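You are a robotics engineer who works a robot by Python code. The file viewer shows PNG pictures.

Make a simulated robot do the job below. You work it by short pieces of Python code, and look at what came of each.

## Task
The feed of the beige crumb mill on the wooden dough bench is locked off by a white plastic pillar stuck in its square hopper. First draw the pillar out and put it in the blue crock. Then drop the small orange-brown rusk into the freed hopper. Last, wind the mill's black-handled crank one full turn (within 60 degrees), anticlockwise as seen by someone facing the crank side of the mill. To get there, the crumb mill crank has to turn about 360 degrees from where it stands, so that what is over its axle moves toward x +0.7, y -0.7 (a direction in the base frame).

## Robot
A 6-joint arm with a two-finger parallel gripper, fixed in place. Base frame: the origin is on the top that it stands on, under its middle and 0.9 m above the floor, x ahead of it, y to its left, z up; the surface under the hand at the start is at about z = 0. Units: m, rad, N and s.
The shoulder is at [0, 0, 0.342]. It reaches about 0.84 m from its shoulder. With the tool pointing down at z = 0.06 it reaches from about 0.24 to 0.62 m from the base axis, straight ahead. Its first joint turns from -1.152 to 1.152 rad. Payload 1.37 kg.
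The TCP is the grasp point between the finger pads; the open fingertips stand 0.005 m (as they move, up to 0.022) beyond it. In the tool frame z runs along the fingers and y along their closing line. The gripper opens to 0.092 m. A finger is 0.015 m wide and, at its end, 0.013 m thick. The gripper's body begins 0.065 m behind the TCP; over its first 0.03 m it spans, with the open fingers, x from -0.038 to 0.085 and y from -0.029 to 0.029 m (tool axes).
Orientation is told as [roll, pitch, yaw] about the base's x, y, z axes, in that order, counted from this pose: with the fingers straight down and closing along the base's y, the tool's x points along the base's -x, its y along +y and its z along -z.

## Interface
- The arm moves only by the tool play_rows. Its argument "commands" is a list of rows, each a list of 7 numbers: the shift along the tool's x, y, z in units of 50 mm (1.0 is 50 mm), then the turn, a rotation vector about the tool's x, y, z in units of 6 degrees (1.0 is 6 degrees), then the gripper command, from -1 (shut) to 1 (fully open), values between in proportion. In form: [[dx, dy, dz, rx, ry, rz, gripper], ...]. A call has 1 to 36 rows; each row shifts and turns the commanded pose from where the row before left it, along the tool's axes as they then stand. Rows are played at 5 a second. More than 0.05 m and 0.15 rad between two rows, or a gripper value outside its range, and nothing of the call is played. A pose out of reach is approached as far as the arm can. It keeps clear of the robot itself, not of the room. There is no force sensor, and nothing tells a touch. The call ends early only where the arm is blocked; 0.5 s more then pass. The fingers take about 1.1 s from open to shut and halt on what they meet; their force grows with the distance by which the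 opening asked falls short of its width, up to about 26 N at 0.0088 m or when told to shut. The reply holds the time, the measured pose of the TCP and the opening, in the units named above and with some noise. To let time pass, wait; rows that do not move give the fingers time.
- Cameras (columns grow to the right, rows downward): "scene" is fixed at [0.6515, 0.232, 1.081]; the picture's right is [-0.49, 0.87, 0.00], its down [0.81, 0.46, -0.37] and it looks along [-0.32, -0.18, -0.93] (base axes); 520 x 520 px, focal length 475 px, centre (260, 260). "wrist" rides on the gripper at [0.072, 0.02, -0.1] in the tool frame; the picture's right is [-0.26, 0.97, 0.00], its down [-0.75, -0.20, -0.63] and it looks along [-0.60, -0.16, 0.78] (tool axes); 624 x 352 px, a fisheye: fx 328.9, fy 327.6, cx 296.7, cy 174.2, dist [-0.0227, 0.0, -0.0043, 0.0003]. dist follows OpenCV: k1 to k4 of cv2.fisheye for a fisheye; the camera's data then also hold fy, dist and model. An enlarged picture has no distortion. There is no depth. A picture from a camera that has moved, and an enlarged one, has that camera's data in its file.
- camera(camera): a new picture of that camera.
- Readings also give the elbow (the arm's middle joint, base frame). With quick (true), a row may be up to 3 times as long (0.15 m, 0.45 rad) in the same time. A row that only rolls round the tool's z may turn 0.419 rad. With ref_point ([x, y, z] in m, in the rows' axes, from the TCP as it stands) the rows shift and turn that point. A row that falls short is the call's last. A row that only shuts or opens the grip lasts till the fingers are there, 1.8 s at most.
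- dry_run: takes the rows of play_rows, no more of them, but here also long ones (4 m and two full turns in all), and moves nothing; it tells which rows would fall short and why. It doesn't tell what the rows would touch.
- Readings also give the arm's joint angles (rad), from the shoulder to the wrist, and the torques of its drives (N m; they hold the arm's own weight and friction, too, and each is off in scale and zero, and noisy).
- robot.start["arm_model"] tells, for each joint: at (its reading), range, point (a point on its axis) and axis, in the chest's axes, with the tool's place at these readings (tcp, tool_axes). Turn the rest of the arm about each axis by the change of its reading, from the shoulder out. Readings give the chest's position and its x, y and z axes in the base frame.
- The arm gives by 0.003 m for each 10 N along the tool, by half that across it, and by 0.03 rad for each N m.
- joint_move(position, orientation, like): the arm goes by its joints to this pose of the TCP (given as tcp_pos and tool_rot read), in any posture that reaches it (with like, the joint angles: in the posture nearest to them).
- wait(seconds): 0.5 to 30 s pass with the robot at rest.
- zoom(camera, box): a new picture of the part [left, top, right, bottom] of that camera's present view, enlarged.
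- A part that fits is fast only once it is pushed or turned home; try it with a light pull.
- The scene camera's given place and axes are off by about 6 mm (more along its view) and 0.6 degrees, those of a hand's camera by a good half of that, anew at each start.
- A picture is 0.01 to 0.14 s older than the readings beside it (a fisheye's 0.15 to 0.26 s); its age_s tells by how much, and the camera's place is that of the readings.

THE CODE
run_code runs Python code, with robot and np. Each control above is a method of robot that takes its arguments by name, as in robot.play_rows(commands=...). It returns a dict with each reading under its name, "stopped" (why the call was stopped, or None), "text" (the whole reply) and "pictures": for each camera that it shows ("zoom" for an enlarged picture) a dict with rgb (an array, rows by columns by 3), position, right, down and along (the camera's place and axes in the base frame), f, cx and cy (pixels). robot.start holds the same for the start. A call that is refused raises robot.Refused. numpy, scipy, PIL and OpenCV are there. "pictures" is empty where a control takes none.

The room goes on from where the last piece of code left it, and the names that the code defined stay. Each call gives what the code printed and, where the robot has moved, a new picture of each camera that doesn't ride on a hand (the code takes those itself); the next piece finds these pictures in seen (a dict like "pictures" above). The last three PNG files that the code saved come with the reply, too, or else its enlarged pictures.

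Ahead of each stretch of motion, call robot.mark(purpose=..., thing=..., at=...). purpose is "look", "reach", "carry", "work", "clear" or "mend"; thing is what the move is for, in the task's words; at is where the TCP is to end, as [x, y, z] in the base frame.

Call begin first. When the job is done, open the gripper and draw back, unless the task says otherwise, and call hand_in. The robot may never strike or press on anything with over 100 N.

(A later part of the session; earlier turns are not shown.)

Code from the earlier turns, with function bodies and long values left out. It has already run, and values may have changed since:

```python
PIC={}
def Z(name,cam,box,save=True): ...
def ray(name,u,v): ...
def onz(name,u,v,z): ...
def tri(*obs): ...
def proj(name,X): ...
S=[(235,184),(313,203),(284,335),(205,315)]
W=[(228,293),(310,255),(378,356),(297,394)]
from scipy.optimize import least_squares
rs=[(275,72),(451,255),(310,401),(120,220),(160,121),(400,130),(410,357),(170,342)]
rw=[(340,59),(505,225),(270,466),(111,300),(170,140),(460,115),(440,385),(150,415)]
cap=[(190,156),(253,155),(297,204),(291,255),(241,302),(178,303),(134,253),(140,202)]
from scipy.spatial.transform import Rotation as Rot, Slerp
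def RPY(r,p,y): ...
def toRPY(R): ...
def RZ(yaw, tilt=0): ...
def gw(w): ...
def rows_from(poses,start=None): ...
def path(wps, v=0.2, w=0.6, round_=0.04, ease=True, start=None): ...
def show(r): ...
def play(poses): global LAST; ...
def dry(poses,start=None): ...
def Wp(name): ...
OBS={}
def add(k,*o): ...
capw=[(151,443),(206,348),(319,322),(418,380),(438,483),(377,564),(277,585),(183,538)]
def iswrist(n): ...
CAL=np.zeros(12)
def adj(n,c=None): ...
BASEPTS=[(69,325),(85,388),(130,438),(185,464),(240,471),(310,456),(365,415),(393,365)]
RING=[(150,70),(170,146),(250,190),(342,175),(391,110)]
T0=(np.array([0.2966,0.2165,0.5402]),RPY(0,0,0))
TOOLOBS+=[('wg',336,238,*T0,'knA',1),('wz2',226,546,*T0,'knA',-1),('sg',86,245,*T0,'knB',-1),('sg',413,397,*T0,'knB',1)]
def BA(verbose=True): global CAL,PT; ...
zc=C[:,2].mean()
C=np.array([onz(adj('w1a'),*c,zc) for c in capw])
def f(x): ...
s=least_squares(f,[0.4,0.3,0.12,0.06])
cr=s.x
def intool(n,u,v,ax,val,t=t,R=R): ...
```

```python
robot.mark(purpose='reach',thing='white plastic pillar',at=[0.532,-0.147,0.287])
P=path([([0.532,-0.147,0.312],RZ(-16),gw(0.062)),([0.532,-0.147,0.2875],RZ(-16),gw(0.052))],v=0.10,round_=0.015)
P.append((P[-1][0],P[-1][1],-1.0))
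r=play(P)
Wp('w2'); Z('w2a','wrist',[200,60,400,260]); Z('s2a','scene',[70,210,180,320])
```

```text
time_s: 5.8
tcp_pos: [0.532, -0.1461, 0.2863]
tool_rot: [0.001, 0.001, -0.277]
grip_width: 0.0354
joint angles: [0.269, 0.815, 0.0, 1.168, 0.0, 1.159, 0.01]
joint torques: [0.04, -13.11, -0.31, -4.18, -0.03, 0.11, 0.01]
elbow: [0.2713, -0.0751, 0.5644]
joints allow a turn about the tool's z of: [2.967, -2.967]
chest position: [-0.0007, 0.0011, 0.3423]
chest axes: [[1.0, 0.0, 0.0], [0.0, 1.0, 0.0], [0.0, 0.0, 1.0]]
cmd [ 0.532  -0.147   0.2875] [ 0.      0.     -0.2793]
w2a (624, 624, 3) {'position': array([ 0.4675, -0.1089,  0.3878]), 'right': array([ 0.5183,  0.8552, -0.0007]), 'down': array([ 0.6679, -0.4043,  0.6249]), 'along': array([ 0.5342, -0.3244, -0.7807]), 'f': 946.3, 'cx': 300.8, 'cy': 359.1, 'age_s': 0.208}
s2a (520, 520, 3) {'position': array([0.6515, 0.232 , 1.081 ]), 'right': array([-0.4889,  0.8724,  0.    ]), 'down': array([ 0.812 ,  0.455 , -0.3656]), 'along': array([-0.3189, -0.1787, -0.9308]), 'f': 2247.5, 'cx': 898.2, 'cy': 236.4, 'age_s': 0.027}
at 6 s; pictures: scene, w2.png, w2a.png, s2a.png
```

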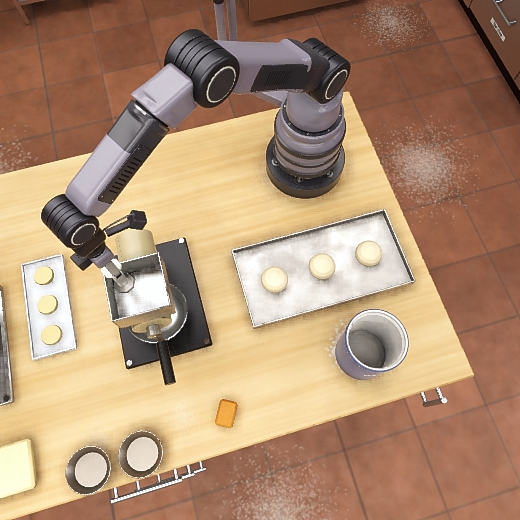

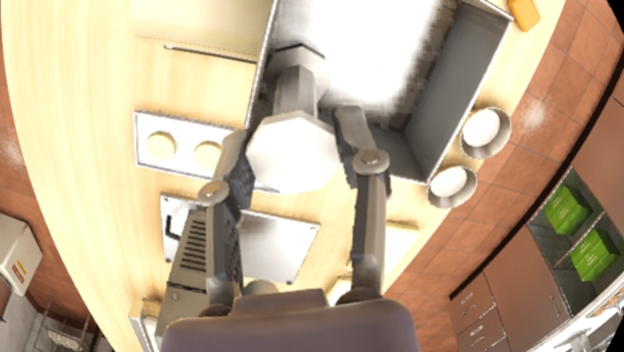

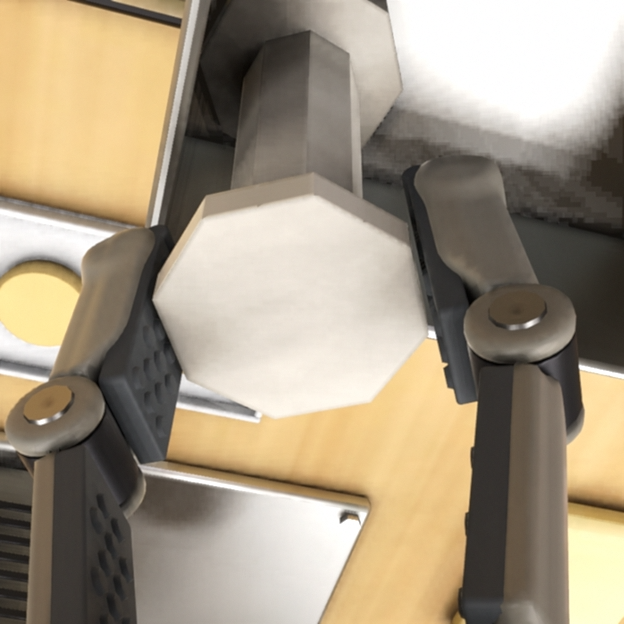

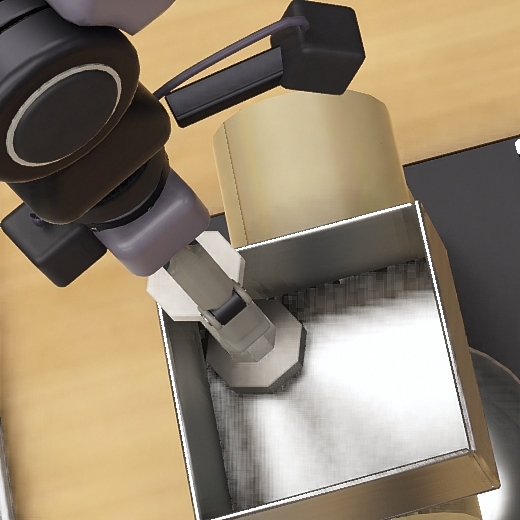

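```python
capw2=[(154,300),(202,218),(311,194),(411,242),None,(370,402),(277,417),(187,375)]
for i,c in enumerate(capw2):
    if c: add('cap%d'%i,('w2a',*c))
BA(False); print(np.mean([PT['cap%d'%i] for i in range(8)],0),PT['rusk0'],PT['hend'],PT['pb2'])
robot.mark(purpose='work',thing='white plastic pillar',at=[0.532,-0.143,0.375])
P=path([([0.532,-0.146,0.315],RZ(-16),-1),([0.532,-0.142,0.375],RZ(-16),-1)],v=0.09)
r=play(P)
Wp('w3'); Z('s3a','scene',[70,210,190,330])
```

```text
cost 51.200225733317076 210 CAL [-0.0036  0.0042 -0.0064 -0.0036 -0.0013  0.0175  0.0012 -0.0011  0.0006
 -0.0048 -0.0051 -0.0104] ex [ 0.0995  0.0623  0.2224  0.009   0.0557 -0.0328]
[ 0.5286 -0.1463  0.2883] [0.6232 0.1107 0.0129] [0.6473 0.0084 0.0851] [ 0.5261 -0.1266  0.2061]
time_s: 7.7
tcp_pos: [0.5315, -0.1412, 0.3744]
tool_rot: [0.001, 0.001, -0.277]
grip_width: 0.0354
joint angles: [0.26, 0.754, 0.0, 0.974, 0.0, 1.414, 0.019]
joint torques: [0.28, -13.2, -0.33, -4.63, 0.02, 0.14, -0.04]
elbow: [0.2579, -0.0686, 0.5816]
joints allow a turn about the tool's z of: [2.967, -2.967]
chest position: [-0.0007, 0.0011, 0.3423]
chest axes: [[1.0, 0.0, 0.0], [0.0, 1.0, 0.0], [0.0, 0.0, 1.0]]
cmd [ 0.532 -0.142  0.375] [ 0.      0.     -0.2793]
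s3a (520, 520, 3) {'position': array([0.6515, 0.232 , 1.081 ]), 'right': array([-0.4889,  0.8724,  0.    ]), 'down': array([ 0.812 ,  0.455 , -0.3656]), 'along': array([-0.3189, -0.1787, -0.9308]), 'f': 2060.2, 'cx': 823.3, 'cy': 216.7, 'age_s': 0.021}
at 8 s; pictures: scene, w3.png, s3a.png
```

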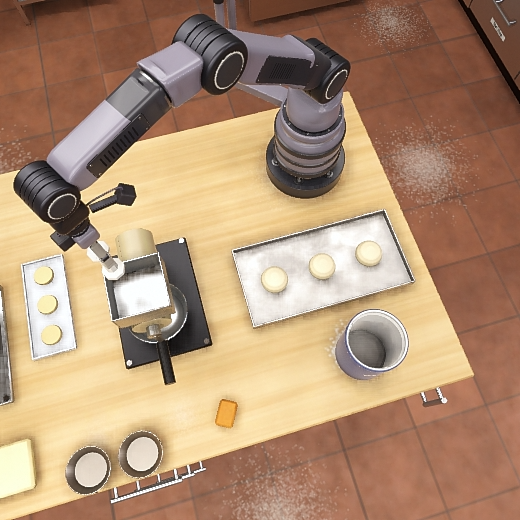

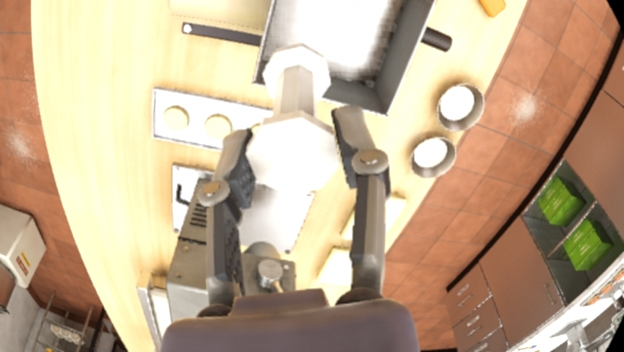

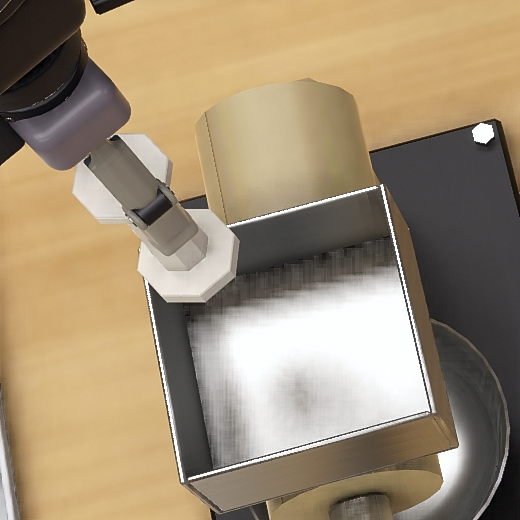

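```python
for i in range(8): OBS['cap%d'%i]=[o for o in OBS['cap%d'%i] if o[0]!='w2a']
Z('w3a','wrist',[235,0,455,130],save=False); Z('w3b','wrist',[400,0,530,130],save=False)
robot.mark(purpose='carry',thing='white plastic pillar',at=[0.384,0.341,0.108])
P=path([([0.51,0.06,0.378],RZ(3),-1),([0.392,0.325,0.325],RZ(28),-1),([0.384,0.341,0.275],RZ(30),-1)],v=0.22)
r=play(P)
Wp('w4'); Z('s4a','scene',[310,240,460,390]);Z('w4a','wrist',[180,0,420,240])
```

```text
w3a (624, 624, 3) {'position': array([ 0.4679, -0.1035,  0.475 ]), 'right': array([0.5175, 0.8557, 0.0007]), 'down': array([ 0.6681, -0.4046,  0.6245]), 'along': array([ 0.5345, -0.3228, -0.7811]), 'f': 772.1, 'cx': 163.7, 'cy': 618.8, 'age_s': 0.202}
w3b (624, 624, 3) {'position': array([ 0.4679, -0.1035,  0.475 ]), 'right': array([0.5175, 0.8557, 0.0007]), 'down': array([ 0.6681, -0.4046,  0.6245]), 'along': array([ 0.5345, -0.3228, -0.7811]), 'f': 902.3, 'cx': -296.1, 'cy': 720.0, 'age_s': 0.202}
time_s: 11.4
tcp_pos: [0.3831, 0.3418, 0.275]
tool_rot: [-0.001, 0.004, 0.52]
grip_width: 0.0354
joint angles: [-0.728, 0.717, 0.0, 1.412, -0.002, 1.016, 0.211]
joint torques: [0.26, -12.05, -0.37, -4.06, 0.03, 0.02, 0.0]
elbow: [0.1914, 0.1722, 0.5934]
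joints allow a turn about the tool's z of: [2.793, -3.142]
chest position: [-0.0007, 0.0011, 0.3423]
chest axes: [[1.0, 0.0, 0.0], [0.0, 1.0, 0.0], [0.0, 0.0, 1.0]]
cmd [0.384 0.341 0.275] [0.     0.     0.5236]
s4a (520, 520, 3) {'position': array([0.6515, 0.232 , 1.081 ]), 'right': array([-0.4889,  0.8724,  0.    ]), 'down': array([ 0.812 ,  0.455 , -0.3656]), 'along': array([-0.3189, -0.1787, -0.9308]), 'f': 1648.2, 'cx': -173.3, 'cy': 69.3, 'age_s': 0.026}
w4a (624, 624, 3) {'position': array([0.3101, 0.3219, 0.3749]), 'right': array([-0.2512,  0.9679, -0.0021]), 'down': array([0.7587, 0.1982, 0.6205]), 'along': array([ 0.601 ,  0.1542, -0.7842]), 'f': 723.3, 'cx': 302.3, 'cy': 462.2, 'age_s': 0.207}
at 11 s; pictures: scene, w4.png, s4a.png, w4a.png
```

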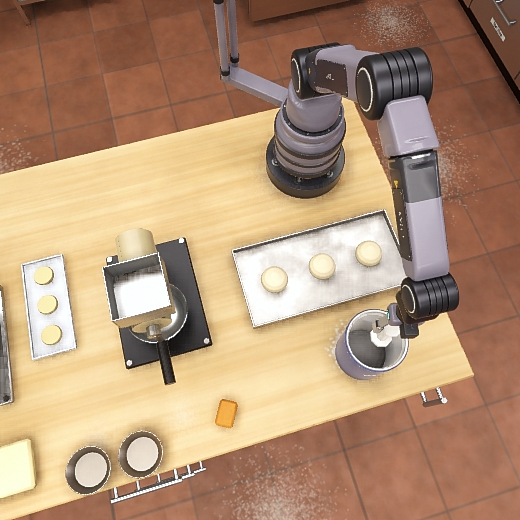

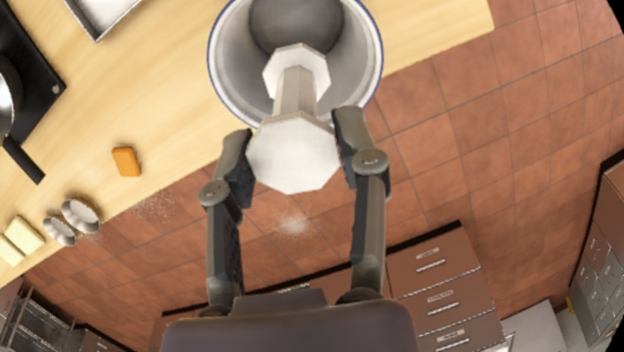

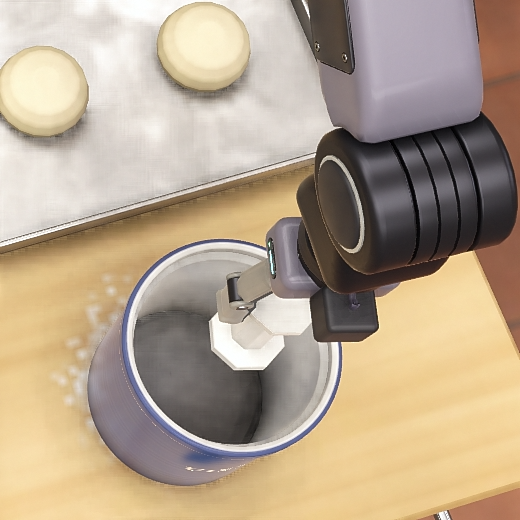

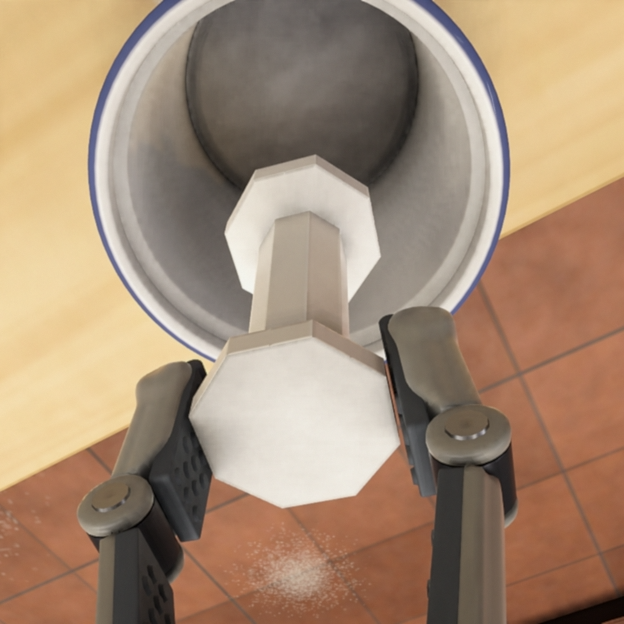

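```python
Z('w4b','wrist',[95,130,160,195]); Z('w4c','wrist',[0,0,130,130]); Z('w4d','wrist',[0,120,75,195])
```

```text
w4b (624, 624, 3) {'position': array([0.3101, 0.3219, 0.3749]), 'right': array([-0.2512,  0.9679, -0.0021]), 'down': array([0.7587, 0.1982, 0.6205]), 'along': array([ 0.601 ,  0.1542, -0.7842]), 'f': 2274.7, 'cx': 1633.0, 'cy': 407.4, 'age_s': 0.207}
w4c (624, 624, 3) {'position': array([0.3101, 0.3219, 0.3749]), 'right': array([-0.2512,  0.9679, -0.0021]), 'down': array([0.7587, 0.1982, 0.6205]), 'along': array([ 0.601 ,  0.1542, -0.7842]), 'f': 588.8, 'cx': 955.6, 'cy': 637.6, 'age_s': 0.207}
w4d (624, 624, 3) {'position': array([0.3101, 0.3219, 0.3749]), 'right': array([-0.2512,  0.9679, -0.0021]), 'down': array([0.7587, 0.1982, 0.6205]), 'along': array([ 0.601 ,  0.1542, -0.7842]), 'f': 1176.6, 'cx': 1579.5, 'cy': 402.0, 'age_s': 0.207}
at 11 s; pictures: w4b.png, w4c.png, w4d.png
```

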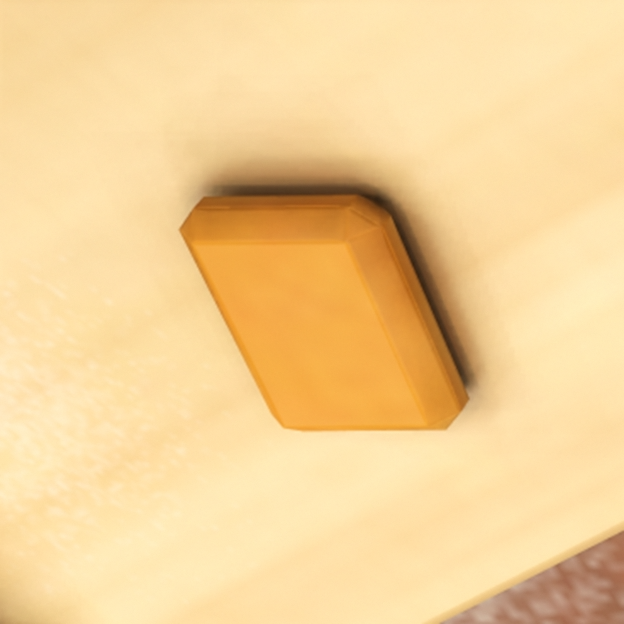

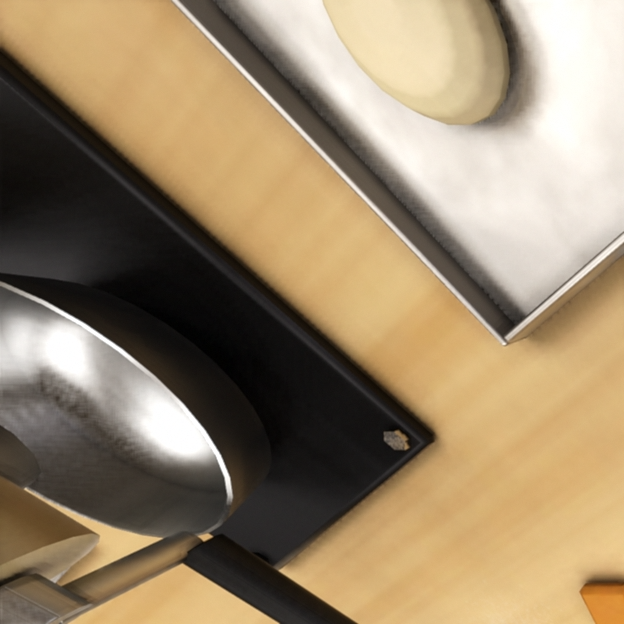

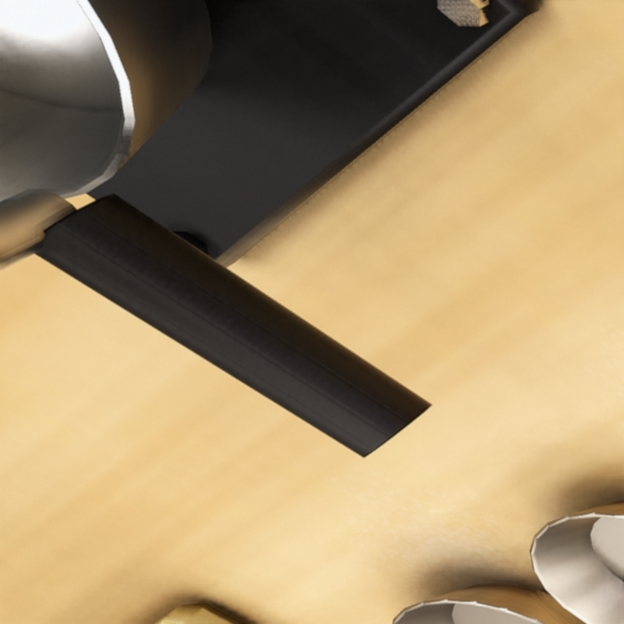

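```python
add('rusk0',('w4b',190,243)); add('rusk1',('w4b',346,242)); add('rusk2',('w4b',426,425)); add('rusk3',('w4b',285,427))
add('bolt2',('w4c',395,440)); add('tray1',('w4c',505,343)); add('hend',('w4d',398,431))
BA()
r4=[(165,0),(113,70),(89,165),(112,265),(200,352),(433,0),(490,80),(510,170),(490,260),(460,305)]
def f(x):
    r=[]
    for n,P in (('sz5',rs),('wz5',rw),('w4a',r4)):
        for u,v in P:
            q=onz(adj(n),u,v,x[2]); r.append(np.hypot(q[0]-x[0],q[1]-x[1])-x[3])
    return r
s=least_squares(f,[0.4,0.3,0.12,0.06]);print('crock',s.x,np.round(s.fun,4)); cr=s.x
fl={'sz5':[(145,193),(200,181),(290,222),(330,300),(315,375)],'wz5':[(140,298),(200,316),(300,265),(352,150),(340,90)],'w4a':[(195,30),(186,90),(200,145),(240,190),(415,40),(419,90),(400,150),(370,185)]}
def f(x): return [np.hypot(*(onz(adj(n),u,v,x[2])[:2]-x[:2]))-x[3] for n in fl for u,v in fl[n]]
s=least_squares(f,[0.4,0.3,0.0,0.05]);print('floor',s.x,np.round(s.fun,4))
t=np.array(LAST['tcp_pos']);R=RPY(*LAST['tool_rot'])
# pillar base lower edge: radius 0.0189 fit
B=[(256,168),(316,155),(368,186)]; Bt=[(254,178),(316,166),(370,197),(380,255),(225,235)]; Ct=[(221,357),(313,336),(387,378),(400,444),(355,496),(284,508),(214,477),(190,419)]
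for nm,P in (('base top',Bt),('cap top',Ct)):
    def f(x): return [np.hypot(*(intool('w4a',u,v,2,x[2],t,R)[:2]-x[:2]))-0.0189 for u,v in P]
    s=least_squares(f,[0,0,0.05]);print(nm,s.x,s.fun)
```

```text
cost 19.37328958348311 210 CAL [-0.0052  0.0058 -0.0102 -0.0038  0.0011  0.0119  0.0004 -0.0004  0.0009
 -0.0024  0.0005 -0.0077] ex [ 0.1001  0.0626  0.2224  0.0087  0.0557 -0.0329]
cap0 [ 0.5196 -0.1613  0.2845] [0.0009 0.0008 0.0026] [0.0002, 0.0002]
cap1 [ 0.5125 -0.1488  0.2844] [0.0009 0.0008 0.0026] [0.0003, 0.0003]
cap2 [ 0.5173 -0.1357  0.2812] [0.0009 0.0007 0.0025] [0.0003, 0.0003]
cap3 [ 0.5285 -0.1282  0.2843] [0.0009 0.0006 0.0024] [0.0002, 0.0002]
cap4 [ 0.5429 -0.1323  0.2831] [0.0009 0.0006 0.0024] [0.0002, 0.0002]
cap5 [ 0.5499 -0.1447  0.2831] [0.001  0.0007 0.0024] [0.0003, 0.0003]
cap6 [ 0.545  -0.1578  0.2857] [0.001  0.0008 0.0024] [0.0005, 0.0005]
cap7 [ 0.5339 -0.1658  0.2828] [0.0009 0.0008 0.0025] [0.0002, 0.0002]
bolt1 [ 0.3449 -0.1651  0.0121] [0.0011 0.0015 0.0032] [0.0001, 0.0001]
bolt2 [0.5286 0.0171 0.0131] [0.001  0.0008 0.0022] [0.0004, 0.0005, 0.0004, 0.0004, 0.0006]
hend [0.6495 0.0106 0.0809] [0.0013 0.001  0.0024] [0.0003, 0.0007, 0.0005]
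hopNR [ 0.4568 -0.1051  0.2456] [0.0009 0.001  0.0024] [0.0001, 0.0001]
hopNL [ 0.5322 -0.181   0.247 ] [0.0014 0.0012 0.003 ] [0.0001, 0.0001]
hopFR [ 0.5334 -0.0293  0.2474] [0.0009 0.0006 0.0022] [0.0002, 0.0002]
hopbNR [ 0.456  -0.104   0.1917] [0.0009 0.001  0.0025] [0.0001, 0.0001]
hopbFR [ 0.5329 -0.0288  0.1906] [0.001  0.0009 0.0025] [0.0001, 0.0001]
rusk0 [0.6247 0.114  0.01  ] [0.0013 0.001  0.0024] [0.0002, 0.0004, 0.0004]
rusk1 [0.6171 0.1428 0.0098] [0.0013 0.001  0.0024] [0.0006, 0.0009, 0.0004]
rusk2 [0.6613 0.1554 0.0095] [0.0014 0.001  0.0024] [0.0003, 0.0003, 0.0006]
rusk3 [0.6691 0.1267 0.0101] [0.0014 0.001  0.0024] [0.0007, 0.0007, 0.0003]
tray1 [0.4482 0.0977 0.0168] [0.001  0.0009 0.0023] [0.0009, 0.0008, 0.0005]
pb [ 0.5152 -0.1344  0.1967] [0.0009 0.0008 0.0028] [0.0007, 0.0007]
pb2 [ 0.5281 -0.1265  0.2009] [0.0009 0.0007 0.0027] [0.0001, 0.0001]
pb3 [ 0.5437 -0.131   0.2008] [0.001  0.0007 0.0026] [0.0003, 0.0003]
crock [0.3836 0.3394 0.1548 0.0626] [ 0.0007  0.0001  0.0002 -0.     -0.0003 -0.0001  0.0005 -0.0005 -0.0006
  0.0007  0.0004 -0.      0.0009 -0.0016  0.0009  0.0006  0.0002 -0.0004
 -0.0001  0.0001 -0.0014  0.0003 -0.0003  0.      0.0001 -0.0004]
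floor [0.3836 0.3392 0.0029 0.0544] [ 0.0002  0.0004 -0.0004 -0.0001 -0.0003 -0.0002  0.0011 -0.0004  0.0006
  0.     -0.0005 -0.0004  0.0002 -0.      0.0006  0.     -0.0004 -0.0004]
base top [0.0077 0.0012 0.0698] [ 0.0003 -0.0004  0.0003 -0.0001 -0.0001]
cap top [ 0.0006 -0.0017  0.0048] [ 0.0003 -0.     -0.0002 -0.      0.0002 -0.0001 -0.     -0.0002]
at 11 s; pictures: none, as the robot has not moved
```

```python
robot.mark(purpose='carry',thing='white plastic pillar',at=[0.384,0.339,0.101])
P=path([([0.3842,0.339,0.125],RZ(30),-1)],v=0.14,ease=True)
P=path([([0.3842,0.339,0.102],RZ(30),-1)],v=0.12)
r=play(P)
Wp('w5'); Z('s5a','scene',[310,260,440,390])
```

```text
time_s: 13.8
tcp_pos: [0.3835, 0.3408, 0.1023]
tool_rot: [-0.001, -0.002, 0.527]
grip_width: 0.0354
joint angles: [-0.726, 1.016, 0.0, 1.492, -0.005, 0.63, 0.204]
joint torques: [-0.02, -13.52, -0.4, -3.5, 0.0, 0.14, -0.01]
elbow: [0.2388, 0.2151, 0.503]
joints allow a turn about the tool's z of: [2.793, -3.142]
chest position: [-0.0007, 0.0011, 0.3423]
chest axes: [[1.0, 0.0, 0.0], [0.0, 1.0, 0.0], [0.0, 0.0, 1.0]]
cmd [0.3842 0.339  0.102 ] [0.     0.     0.5236]
s5a (520, 520, 3) {'position': array([0.6515, 0.232 , 1.081 ]), 'right': array([-0.4889,  0.8724,  0.    ]), 'down': array([ 0.812 ,  0.455 , -0.3656]), 'along': array([-0.3189, -0.1787, -0.9308]), 'f': 1901.8, 'cx': -200.0, 'cy': 0.0, 'age_s': 0.018}
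at 14 s; pictures: scene, w5.png, s5a.png
```

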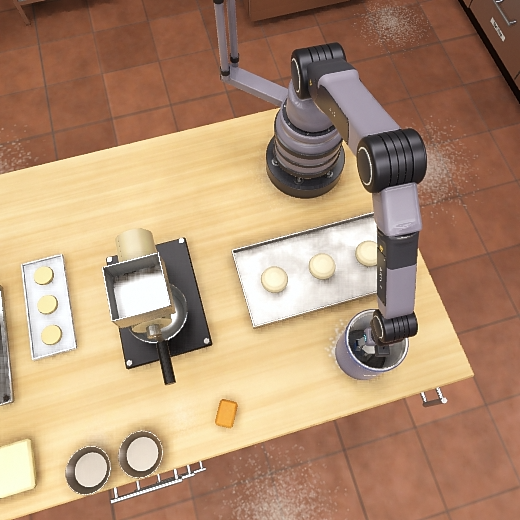

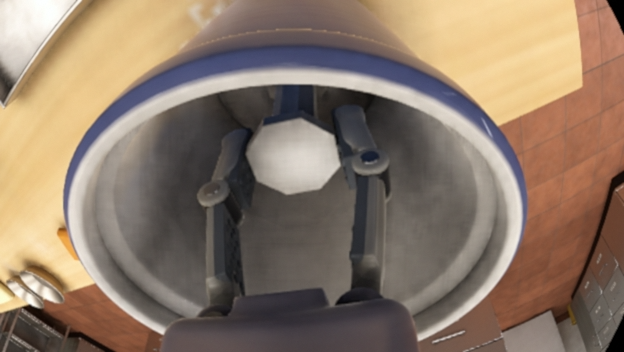

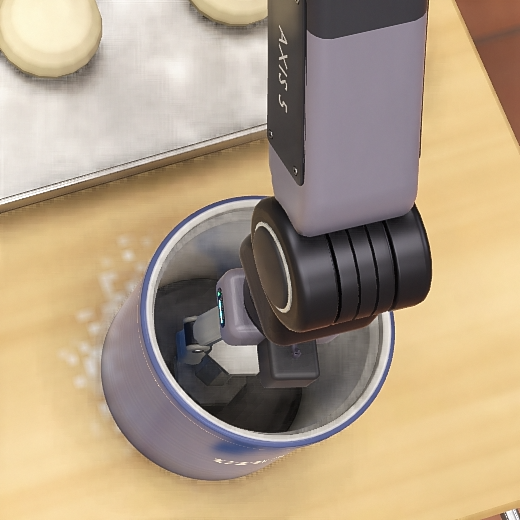

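```python
pc=np.array([0.3842,0.339,0.099])
Rr=RZ(16,18); rusk=np.array([0.643,0.1347,0.024]); pre=rusk-0.055*Rr[:,2]
Pa=[(pc,RZ(30),-1.0),(pc,RZ(30),gw(0.052))]
st=(pc,RZ(30),gw(0.052))
Pb=path([([0.3842,0.339,0.235],RZ(30),gw(0.052))],v=0.16,start=st)
Pall=path([([0.3842,0.339,0.245],RZ(30),gw(0.052)),([0.57,0.16,0.19],RZ(18,14),gw(0.066)),(pre,Rr,gw(0.066))],v=0.18,round_=0.05,start=st)
dry(Pa+Pall+[(rusk,Rr,0)])
print(len(Pall)); print(np.array([p[0] for p in Pall]))
```

```text
every row is in reach
18
[[0.3842 0.339  0.1058]
 [0.3842 0.339  0.1262]
 [0.3842 0.339  0.1591]
 [0.3842 0.339  0.1941]
 [0.3883 0.3351 0.2221]
 [0.401  0.3228 0.2352]
 [0.4223 0.3023 0.2337]
 [0.447  0.2785 0.2264]
 [0.4716 0.2548 0.2191]
 [0.4963 0.231  0.2118]
 [0.521  0.2072 0.2045]
 [0.5453 0.184  0.1964]
 [0.5669 0.1654 0.1815]
 [0.5851 0.1523 0.1584]
 [0.6006 0.1438 0.1286]
 [0.6148 0.1363 0.1   ]
 [0.6237 0.1316 0.0822]
 [0.6267 0.13   0.0763]]
at 14 s; pictures: scene
```

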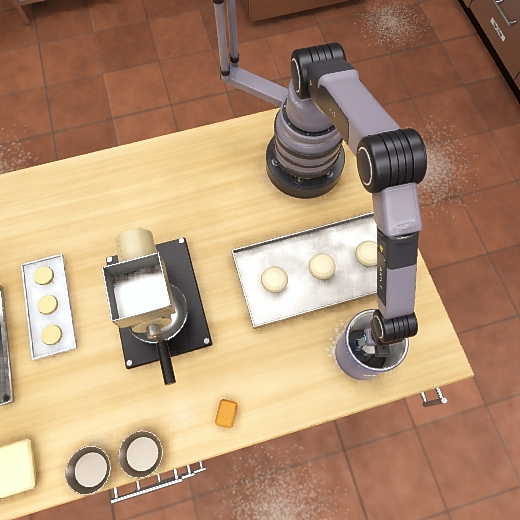

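```python
robot.mark(purpose='clear',thing='white plastic pillar',at=[0.386,0.337,0.21])
r=play(Pa+path([([0.3842,0.339,0.19],RZ(30),gw(0.052)),([0.388,0.336,0.212],RZ(30),gw(0.052))],v=0.16,start=st))
Z('w6a','wrist',[180,0,420,240])
robot.mark(purpose='reach',thing='rusk',at=[0.643,0.135,0.024])
P=path([([0.46,0.268,0.222],RZ(25,5),gw(0.06)),([0.585,0.15,0.165],RZ(18,15),gw(0.066)),(pre,Rr,gw(0.066))],v=0.2,round_=0.05)
r=play(P)
Wp('w7'); Z('w7a','wrist',[210,20,390,200])
```

```text
time_s: 16.3
tcp_pos: [0.3876, 0.3366, 0.2114]
tool_rot: [-0.001, -0.002, 0.527]
grip_width: 0.0522
joint angles: [-0.716, 0.812, 0.0, 1.473, -0.003, 0.855, 0.192]
joint torques: [-0.19, -12.71, -0.4, -3.8, -0.02, 0.07, 0.03]
elbow: [0.2142, 0.184, 0.5669]
joints allow a turn about the tool's z of: [2.793, -3.142]
chest position: [-0.0007, 0.0011, 0.3423]
chest axes: [[1.0, 0.0, 0.0], [0.0, 1.0, 0.0], [0.0, 0.0, 1.0]]
cmd [0.388 0.336 0.212] [0.     0.     0.5236]
w6a (624, 624, 3) {'position': array([0.3157, 0.317 , 0.3112]), 'right': array([-0.2595,  0.9658, -0.0005]), 'down': array([0.7512, 0.2022, 0.6283]), 'along': array([ 0.6069,  0.1627, -0.7779]), 'f': 723.3, 'cx': 302.3, 'cy': 462.2, 'age_s': 0.225}
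time_s: 19.3
tcp_pos: [0.6271, 0.1306, 0.0757]
tool_rot: [0.001, -0.313, 0.28]
grip_width: 0.0661
joint angles: [-0.199, 1.255, 0.0, 1.044, 0.052, 0.529, -0.122]
joint torques: [0.47, -15.29, -0.42, -4.04, 0.05, -0.21, -0.04]
elbow: [0.3431, 0.0688, 0.425]
joints allow a turn about the tool's z of: [3.142, -2.793]
chest position: [-0.0007, 0.0011, 0.3423]
chest axes: [[1.0, 0.0, 0.0], [0.0, 1.0, 0.0], [0.0, 0.0, 1.0]]
cmd [0.6267 0.13   0.0763] [ 0.     -0.3142  0.2793]
w7a (624, 624, 3) {'position': array([0.525 , 0.1214, 0.1478]), 'right': array([-0.0271,  0.9962,  0.0824]), 'down': array([ 0.5592, -0.0532,  0.8273]), 'along': array([ 0.8286,  0.0685, -0.5556]), 'f': 1016.5, 'cx': 299.5, 'cy': 539.3, 'age_s': 0.198}
at 19 s; pictures: scene, w6a.png, w7.png, w7a.png
```

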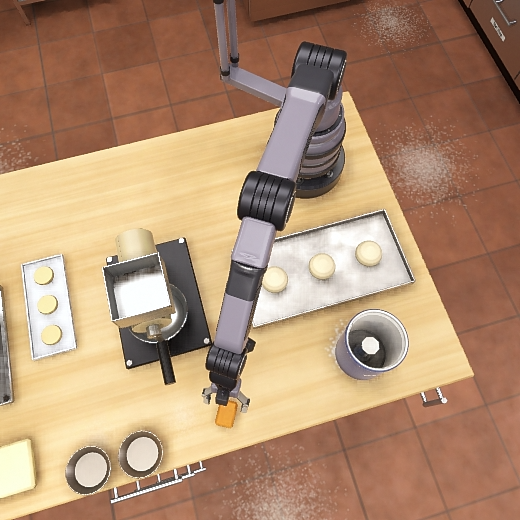

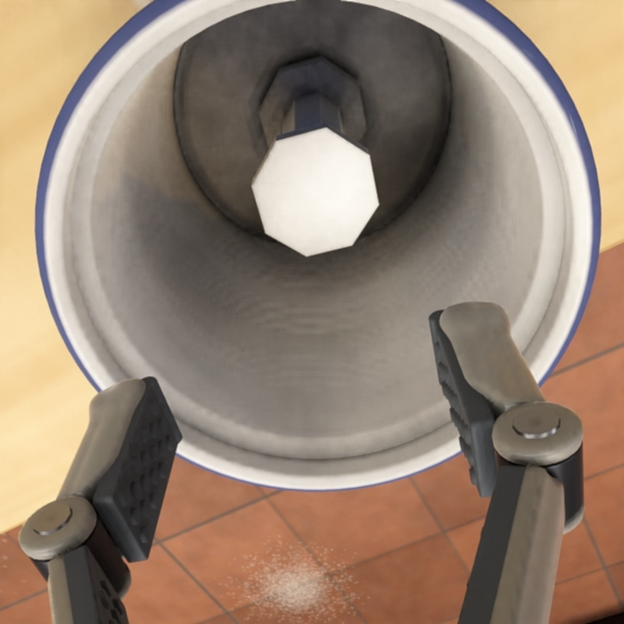

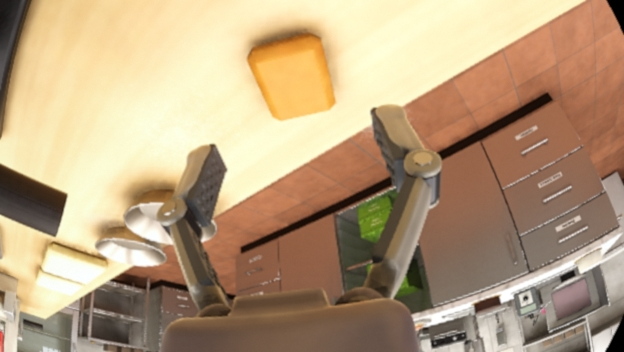

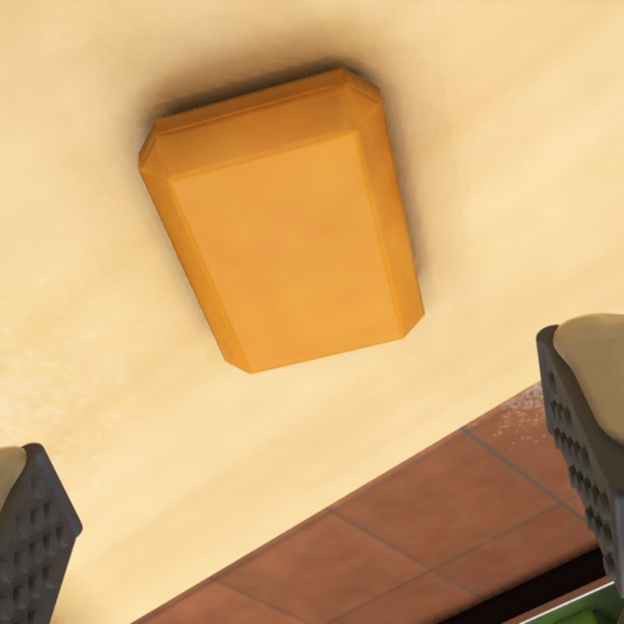

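```python
add('rusk0',('w7a',171,180)); add('rusk1',('w7a',357,131)); add('rusk2',('w7a',403,337)); add('rusk3',('w7a',251,373))
BA(False)
RK=np.array([PT['rusk%d'%i] for i in range(4)]);print(RK,RK.mean(0),PT['bolt2'],PT['hend'])
for i in range(4): print(tri(*[(adj(n),u,v) for n,u,v in OBS['rusk%d'%i]]))
ax=(RK[2]+RK[3]-RK[0]-RK[1]);print(np.degrees(np.arctan2(ax[1],ax[0])))
print('upper side edge',tri((adj('w7a'),161,133),(adj('w4b'),199,209),(adj('sz4'),238,173)), tri((adj('w7a'),347,85),(adj('w4b'),355,206),(adj('sz4'),318,192)))
q=tri((adj('w7a'),347,85),(adj('w4b'),355,206),(adj('sz4'),318,192))[0]
for z in (0,0.002,0.004,0.006): print(z,onz(adj('w7a'),343,68,z),q)
t=np.array(LAST['tcp_pos']);R=RPY(*LAST['tool_rot'])
print('tip',intool('w7a',39,444,1,-0.033,t,R),intool('w7a',81,530,1,-0.033,t,R))
print('tip w6',[intool('w6a',u,v,1,-0.026,np.array([0.3876, 0.3366, 0.2114]),RPY(-0.001, -0.002, 0.527)) for u,v in [(156,378),(182,437)]])
print('tip w2',[intool('w2a',u,v,1,-0.0177,np.array([0.532, -0.1461, 0.2863]),RPY(0.001, 0.001, -0.277)) for u,v in [(164,227)]])
Z('w7b','wrist',[0,140,110,250])
```

```text
cost 23.043996260115033 222 CAL [-0.0051  0.0047 -0.012  -0.0042  0.0012  0.0113  0.0002  0.0006 -0.0016
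 -0.0039  0.0016 -0.0086] ex [ 0.0995  0.0626  0.2244  0.0091  0.0558 -0.0353]
[[0.6246 0.115  0.0143]
 [0.6169 0.1435 0.0139]
 [0.6612 0.1559 0.0133]
 [0.669  0.1273 0.0138]] [0.6429 0.1354 0.0138] [0.5287 0.0174 0.0161] [0.6495 0.0112 0.0842]
(array([0.6246, 0.1147, 0.0138]), [0.0003, 0.0003, 0.0008, 0.0006])
(array([0.6169, 0.1434, 0.0134]), [0.0007, 0.0008, 0.0008, 0.0004])
(array([0.6611, 0.1559, 0.0131]), [0.0002, 0.0004, 0.0008, 0.0002])
(array([0.669 , 0.1272, 0.0135]), [0.0006, 0.0008, 0.0006, 0.0003])
15.587836234042515
upper side edge (array([0.6207, 0.1133, 0.0076]), [0.0006, 0.0004, 0.0005]) (array([0.6126, 0.1423, 0.0072]), [0.0009, 0.0008, 0.0005])
0 [0.6153 0.1427 0.    ] [0.6126 0.1423 0.0072]
0.002 [0.6141 0.1425 0.002 ] [0.6126 0.1423 0.0072]
0.004 [0.6129 0.1422 0.004 ] [0.6126 0.1423 0.0072]
0.006 [0.6116 0.1419 0.006 ] [0.6126 0.1423 0.0072]
tip [ 0.0106 -0.033   0.0112] [-0.0041 -0.033   0.0107]
tip w6 [array([ 0.0088, -0.026 ,  0.0133]), array([-0.0051, -0.026 ,  0.0128])]
tip w2 [array([ 0.0122, -0.0177,  0.0097])]
w7b (624, 624, 3) {'position': array([0.525 , 0.1214, 0.1478]), 'right': array([-0.0271,  0.9962,  0.0824]), 'down': array([ 0.5592, -0.0532,  0.8273]), 'along': array([ 0.8286,  0.0685, -0.5556]), 'f': 865.3, 'cx': 1181.7, 'cy': 226.7, 'age_s': 0.198}
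at 19 s; pictures: w7b.png
```

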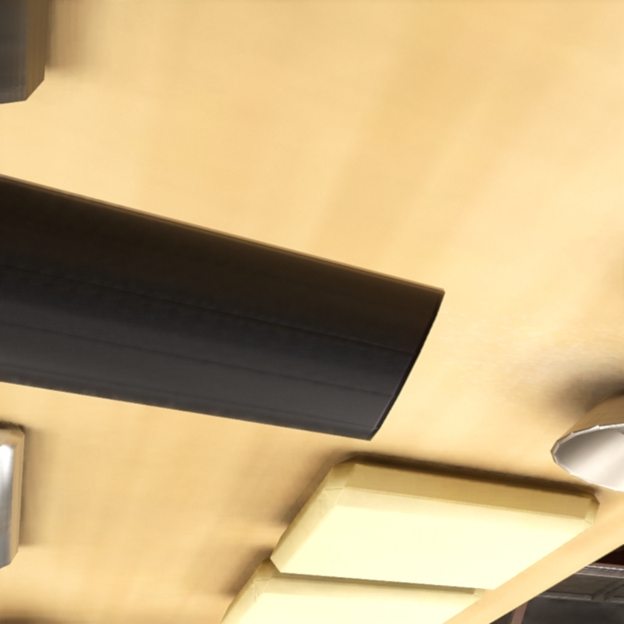

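```python
add('hend',('w7b',408,366))
Tl={'wg':T0,'wz2':T0,'w1c':(np.array([0.5243,-0.1418,0.3439]),RPY(0,0,-0.259)),'w6a':(np.array([0.3876, 0.3366, 0.2114]),RPY(-0.001, -0.002, 0.527)),'w2a':(np.array([0.532, -0.1461, 0.2863]),RPY(0.001, 0.001, -0.277))}
Tl['w1d']=Tl['w1c']
# use the nominal mount in tool frame: rays via picture axes -> camera frame -> tool frame
Bt_=np.array([[-0.2627,0.9649,0],[-0.7533,-0.2051,-0.6249],[-0.6030,-0.1642,0.7807]]).T
def tray(n,u,v):
    p=PIC[n];c=np.array([(u-p['cx'])/p['f'],(v-p['cy'])/p['f'],1]);e=CAL[6:]
    return np.array([0.0722,0.0205,-0.1])+Bt_@e[:3],Bt_@Rot.from_rotvec(e[3:]).as_matrix()@c
def tp(n,u,v,ax,val):
    o,d=tray(n,u,v);return o+d*(val-o[ax])/d[ax]
for w,a,b in [(0.0922,('wz2',226,546),('wg',336,238)),(0.0704,('w1c',208,405),('w1d',324,368)),(0.0522,('w6a',51,517),('w6a',537,425)),(0.0354,('w2a',47,401),('w2a',517,309))]:
    A,B_=tp(*a,0,0.0095),tp(*b,0,0.0095); print(w,A,B_,(B_[1]-A[1]-w)/2)
Rr=RZ(15.7,14); tip=np.array([0.6415,0.135,0.003]); g=tip-0.019*Rr[:,2]; print(g)
P=path([(g-0.02*Rr[:,2],Rr,gw(0.058)),(g,Rr,gw(0.054))],v=0.08,round_=0.01); dry(P)
```

```text
0.0922 [ 0.0095 -0.0549 -0.0357] [ 0.0095  0.056  -0.0358] 0.009360379044509683
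0.0704 [ 0.0095 -0.0439 -0.0261] [ 0.0095  0.0451 -0.0265] 0.009304506871331261
0.0522 [ 0.0095 -0.0357 -0.0214] [ 0.0095  0.0364 -0.0227] 0.009951825035098168
0.0354 [ 0.0095 -0.0269 -0.0187] [ 0.0095  0.0277 -0.0194] 0.009587890612533935
[0.6371 0.1338 0.0214]
every row is in reach
at 19 s; pictures: scene
```

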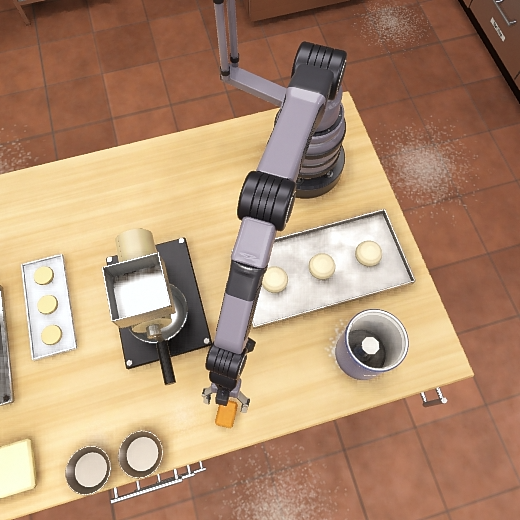

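```python
g=np.array([0.6368,0.1337,0.0231])
robot.mark(purpose='reach',thing='rusk',at=list(g))
P=path([(g-0.02*Rr[:,2],Rr,gw(0.058)),(g,Rr,gw(0.054))],v=0.08,round_=0.01)
P+=[(g,Rr,gw(0.034)),(g,Rr,gw(0.034))]
r=play(P)
Wp('w8'); Z('w8a','wrist',[210,50,390,230])
```

```text
time_s: 21.8
tcp_pos: [0.6369, 0.1345, 0.0218]
tool_rot: [0.003, -0.243, 0.274]
grip_width: 0.0401
joint angles: [-0.202, 1.456, 0.0, 0.75, 0.031, 0.695, -0.093]
joint torques: [-0.04, -15.78, -0.4, -4.22, 0.02, -0.08, 0.0]
elbow: [0.3527, 0.0729, 0.3541]
joints allow a turn about the tool's z of: [2.967, -2.793]
chest position: [-0.0007, 0.0011, 0.3423]
chest axes: [[1.0, 0.0, 0.0], [0.0, 1.0, 0.0], [0.0, 0.0, 1.0]]
cmd [0.6368 0.1337 0.0231] [-0.     -0.2443  0.274 ]
w8a (624, 624, 3) {'position': array([0.54  , 0.1269, 0.1028]), 'right': array([-0.016 ,  0.9976,  0.0666]), 'down': array([ 0.6157, -0.0427,  0.7869]), 'along': array([ 0.7879,  0.0536, -0.6135]), 'f': 1050.1, 'cx': 299.6, 'cy': 435.5, 'age_s': 0.224}
at 22 s; pictures: scene, w8.png, w8a.png
```

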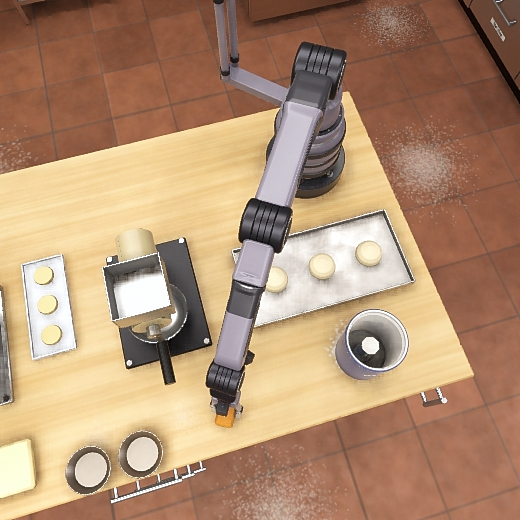

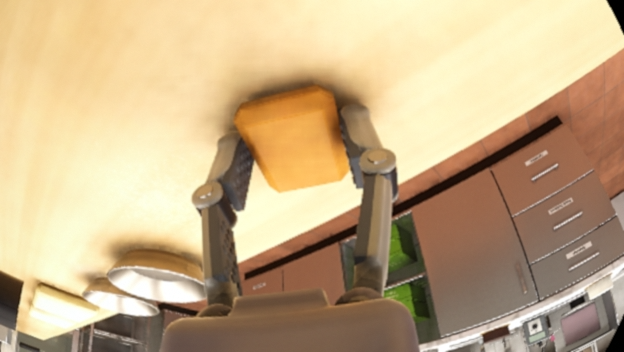

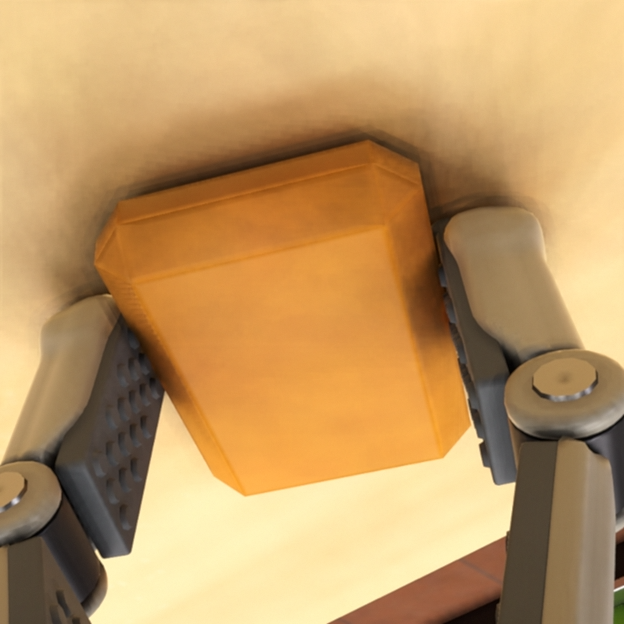

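```python
G=gw(0.034)
Rh=RZ(-6,12); hop=np.array([0.533,-0.105,0.207])-0.018*Rh[:,2]; print(hop)
robot.mark(purpose='carry',thing='rusk',at=list(hop))
P=path([([0.628,0.131,0.09],Rr,G),([0.575,0.085,0.305],RZ(8,13),G),([0.535,-0.07,0.318],RZ(-5,12),G),([hop[0],hop[1],0.295],Rh,G)],v=0.19,round_=0.05)
print(np.array([p[0] for p in P]))
r=play(P)
Wp('w9'); Z('s9a','scene',[90,220,220,350])
```

```text
[ 0.5293 -0.1046  0.2246]
[[ 0.6359  0.1334  0.0302]
 [ 0.6331  0.1326  0.0516]
 [ 0.628   0.1302  0.0856]
 [ 0.6203  0.1243  0.1212]
 [ 0.6117  0.1168  0.1563]
 [ 0.603   0.1093  0.1914]
 [ 0.5943  0.1018  0.2265]
 [ 0.5857  0.0942  0.2616]
 [ 0.5769  0.0802  0.2894]
 [ 0.5679  0.0559  0.3053]
 [ 0.5587  0.022   0.3103]
 [ 0.5495 -0.0137  0.3133]
 [ 0.5403 -0.0493  0.3163]
 [ 0.5332 -0.0808  0.3105]
 [ 0.5303 -0.0987  0.2989]
 [ 0.5293 -0.1046  0.295 ]]
time_s: 25.4
tcp_pos: [0.529, -0.1031, 0.2952]
tool_rot: [-0.001, -0.21, -0.101]
grip_width: 0.0401
joint angles: [0.201, 0.66, 0.0, 1.47, 0.028, 0.805, -0.115]
joint torques: [-0.03, -11.84, -0.43, -4.26, -0.05, -0.1, 0.01]
elbow: [0.2394, -0.0469, 0.6063]
joints allow a turn about the tool's z of: [3.142, -2.793]
chest position: [-0.0007, 0.0011, 0.3423]
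chest axes: [[1.0, 0.0, 0.0], [0.0, 1.0, 0.0], [0.0, 0.0, 1.0]]
cmd [ 0.5293 -0.1046  0.295 ] [ 0.     -0.2094 -0.1047]
s9a (520, 520, 3) {'position': array([0.6515, 0.232 , 1.081 ]), 'right': array([-0.4889,  0.8724,  0.    ]), 'down': array([ 0.812 ,  0.455 , -0.3656]), 'along': array([-0.3189, -0.1787, -0.9308]), 'f': 1901.8, 'cx': 680.0, 'cy': 160.0, 'age_s': 0.032}
at 25 s; pictures: scene, w9.png, s9a.png
```

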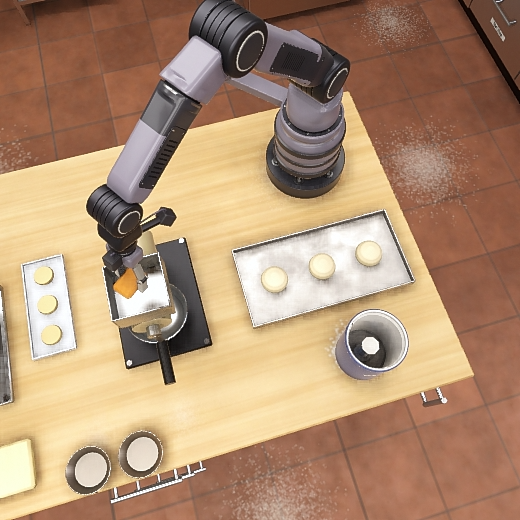

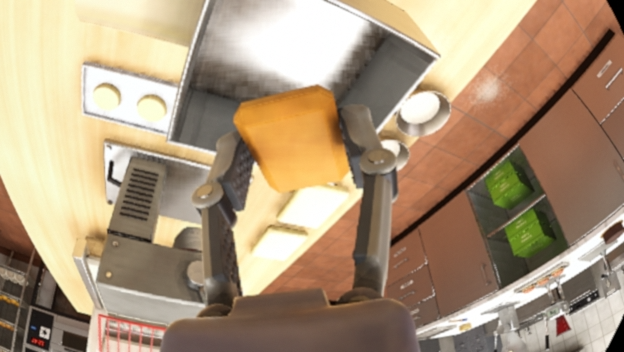

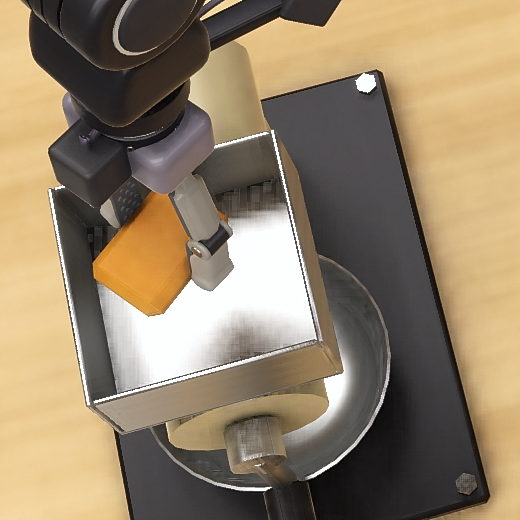

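```python
print([onz(adj('w9'),u,v,0.247) for u,v in [(167,142),(440,56)]])
hp=np.array([0.5293,-0.1052,0.226])
robot.mark(purpose='carry',thing='rusk',at=list(hp))
P=path([(hp,Rh,G)],v=0.10)
P+=[(hp,Rh,gw(0.054)),(hp,Rh,gw(0.054))]
r=play(P)
robot.mark(purpose='clear',thing='rusk',at=[0.53,-0.103,0.30])
r=play(path([([0.53,-0.103,0.30],Rh,gw(0.054))],v=0.15))
Wp('w10'); Z('s10a','scene',[95,240,215,360]); Z('s10b','scene',[125,305,205,385])
```

```text
[array([ 0.5318, -0.183 ,  0.247 ]), array([ 0.5325, -0.0289,  0.247 ])]
time_s: 27.3
tcp_pos: [0.5291, -0.1051, 0.2264]
tool_rot: [-0.001, -0.21, -0.101]
grip_width: 0.0543
joint angles: [0.201, 0.763, 0.0, 1.538, 0.033, 0.634, -0.124]
joint torques: [0.0, -12.68, -0.41, -4.08, 0.0, -0.04, 0.01]
elbow: [0.2653, -0.0558, 0.5791]
joints allow a turn about the tool's z of: [3.142, -2.793]
chest position: [-0.0007, 0.0011, 0.3423]
chest axes: [[1.0, 0.0, 0.0], [0.0, 1.0, 0.0], [0.0, 0.0, 1.0]]
cmd [ 0.5293 -0.1052  0.226 ] [ 0.     -0.2094 -0.1047]
time_s: 28.6
tcp_pos: [0.53, -0.1021, 0.2989]
tool_rot: [-0.001, -0.21, -0.101]
grip_width: 0.0543
joint angles: [0.197, 0.653, 0.0, 1.457, 0.026, 0.822, -0.11]
joint torques: [0.03, -11.68, -0.38, -4.54, 0.01, 0.0, 0.01]
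elbow: [0.2343, -0.0486, 0.607]
joints allow a turn about the tool's z of: [3.142, -2.793]
chest position: [-0.0007, 0.0011, 0.3423]
chest axes: [[1.0, 0.0, 0.0], [0.0, 1.0, 0.0], [0.0, 0.0, 1.0]]
cmd [ 0.53  -0.103  0.3  ] [ 0.     -0.2094 -0.1047]
s10a (520, 520, 3) {'position': array([0.6515, 0.232 , 1.081 ]), 'right': array([-0.4889,  0.8724,  0.    ]), 'down': array([ 0.812 ,  0.455 , -0.3656]), 'along': array([-0.3189, -0.1787, -0.9308]), 'f': 2060.2, 'cx': 715.0, 'cy': 86.7, 'age_s': 0.021}
s10b (520, 520, 3) {'position': array([0.6515, 0.232 , 1.081 ]), 'right': array([-0.4889,  0.8724,  0.    ]), 'down': array([ 0.812 ,  0.455 , -0.3656]), 'along': array([-0.3189, -0.1787, -0.9308]), 'f': 3090.4, 'cx': 877.5, 'cy': -292.5, 'age_s': 0.021}
at 29 s; pictures: scene, w10.png, s10a.png, s10b.png
```

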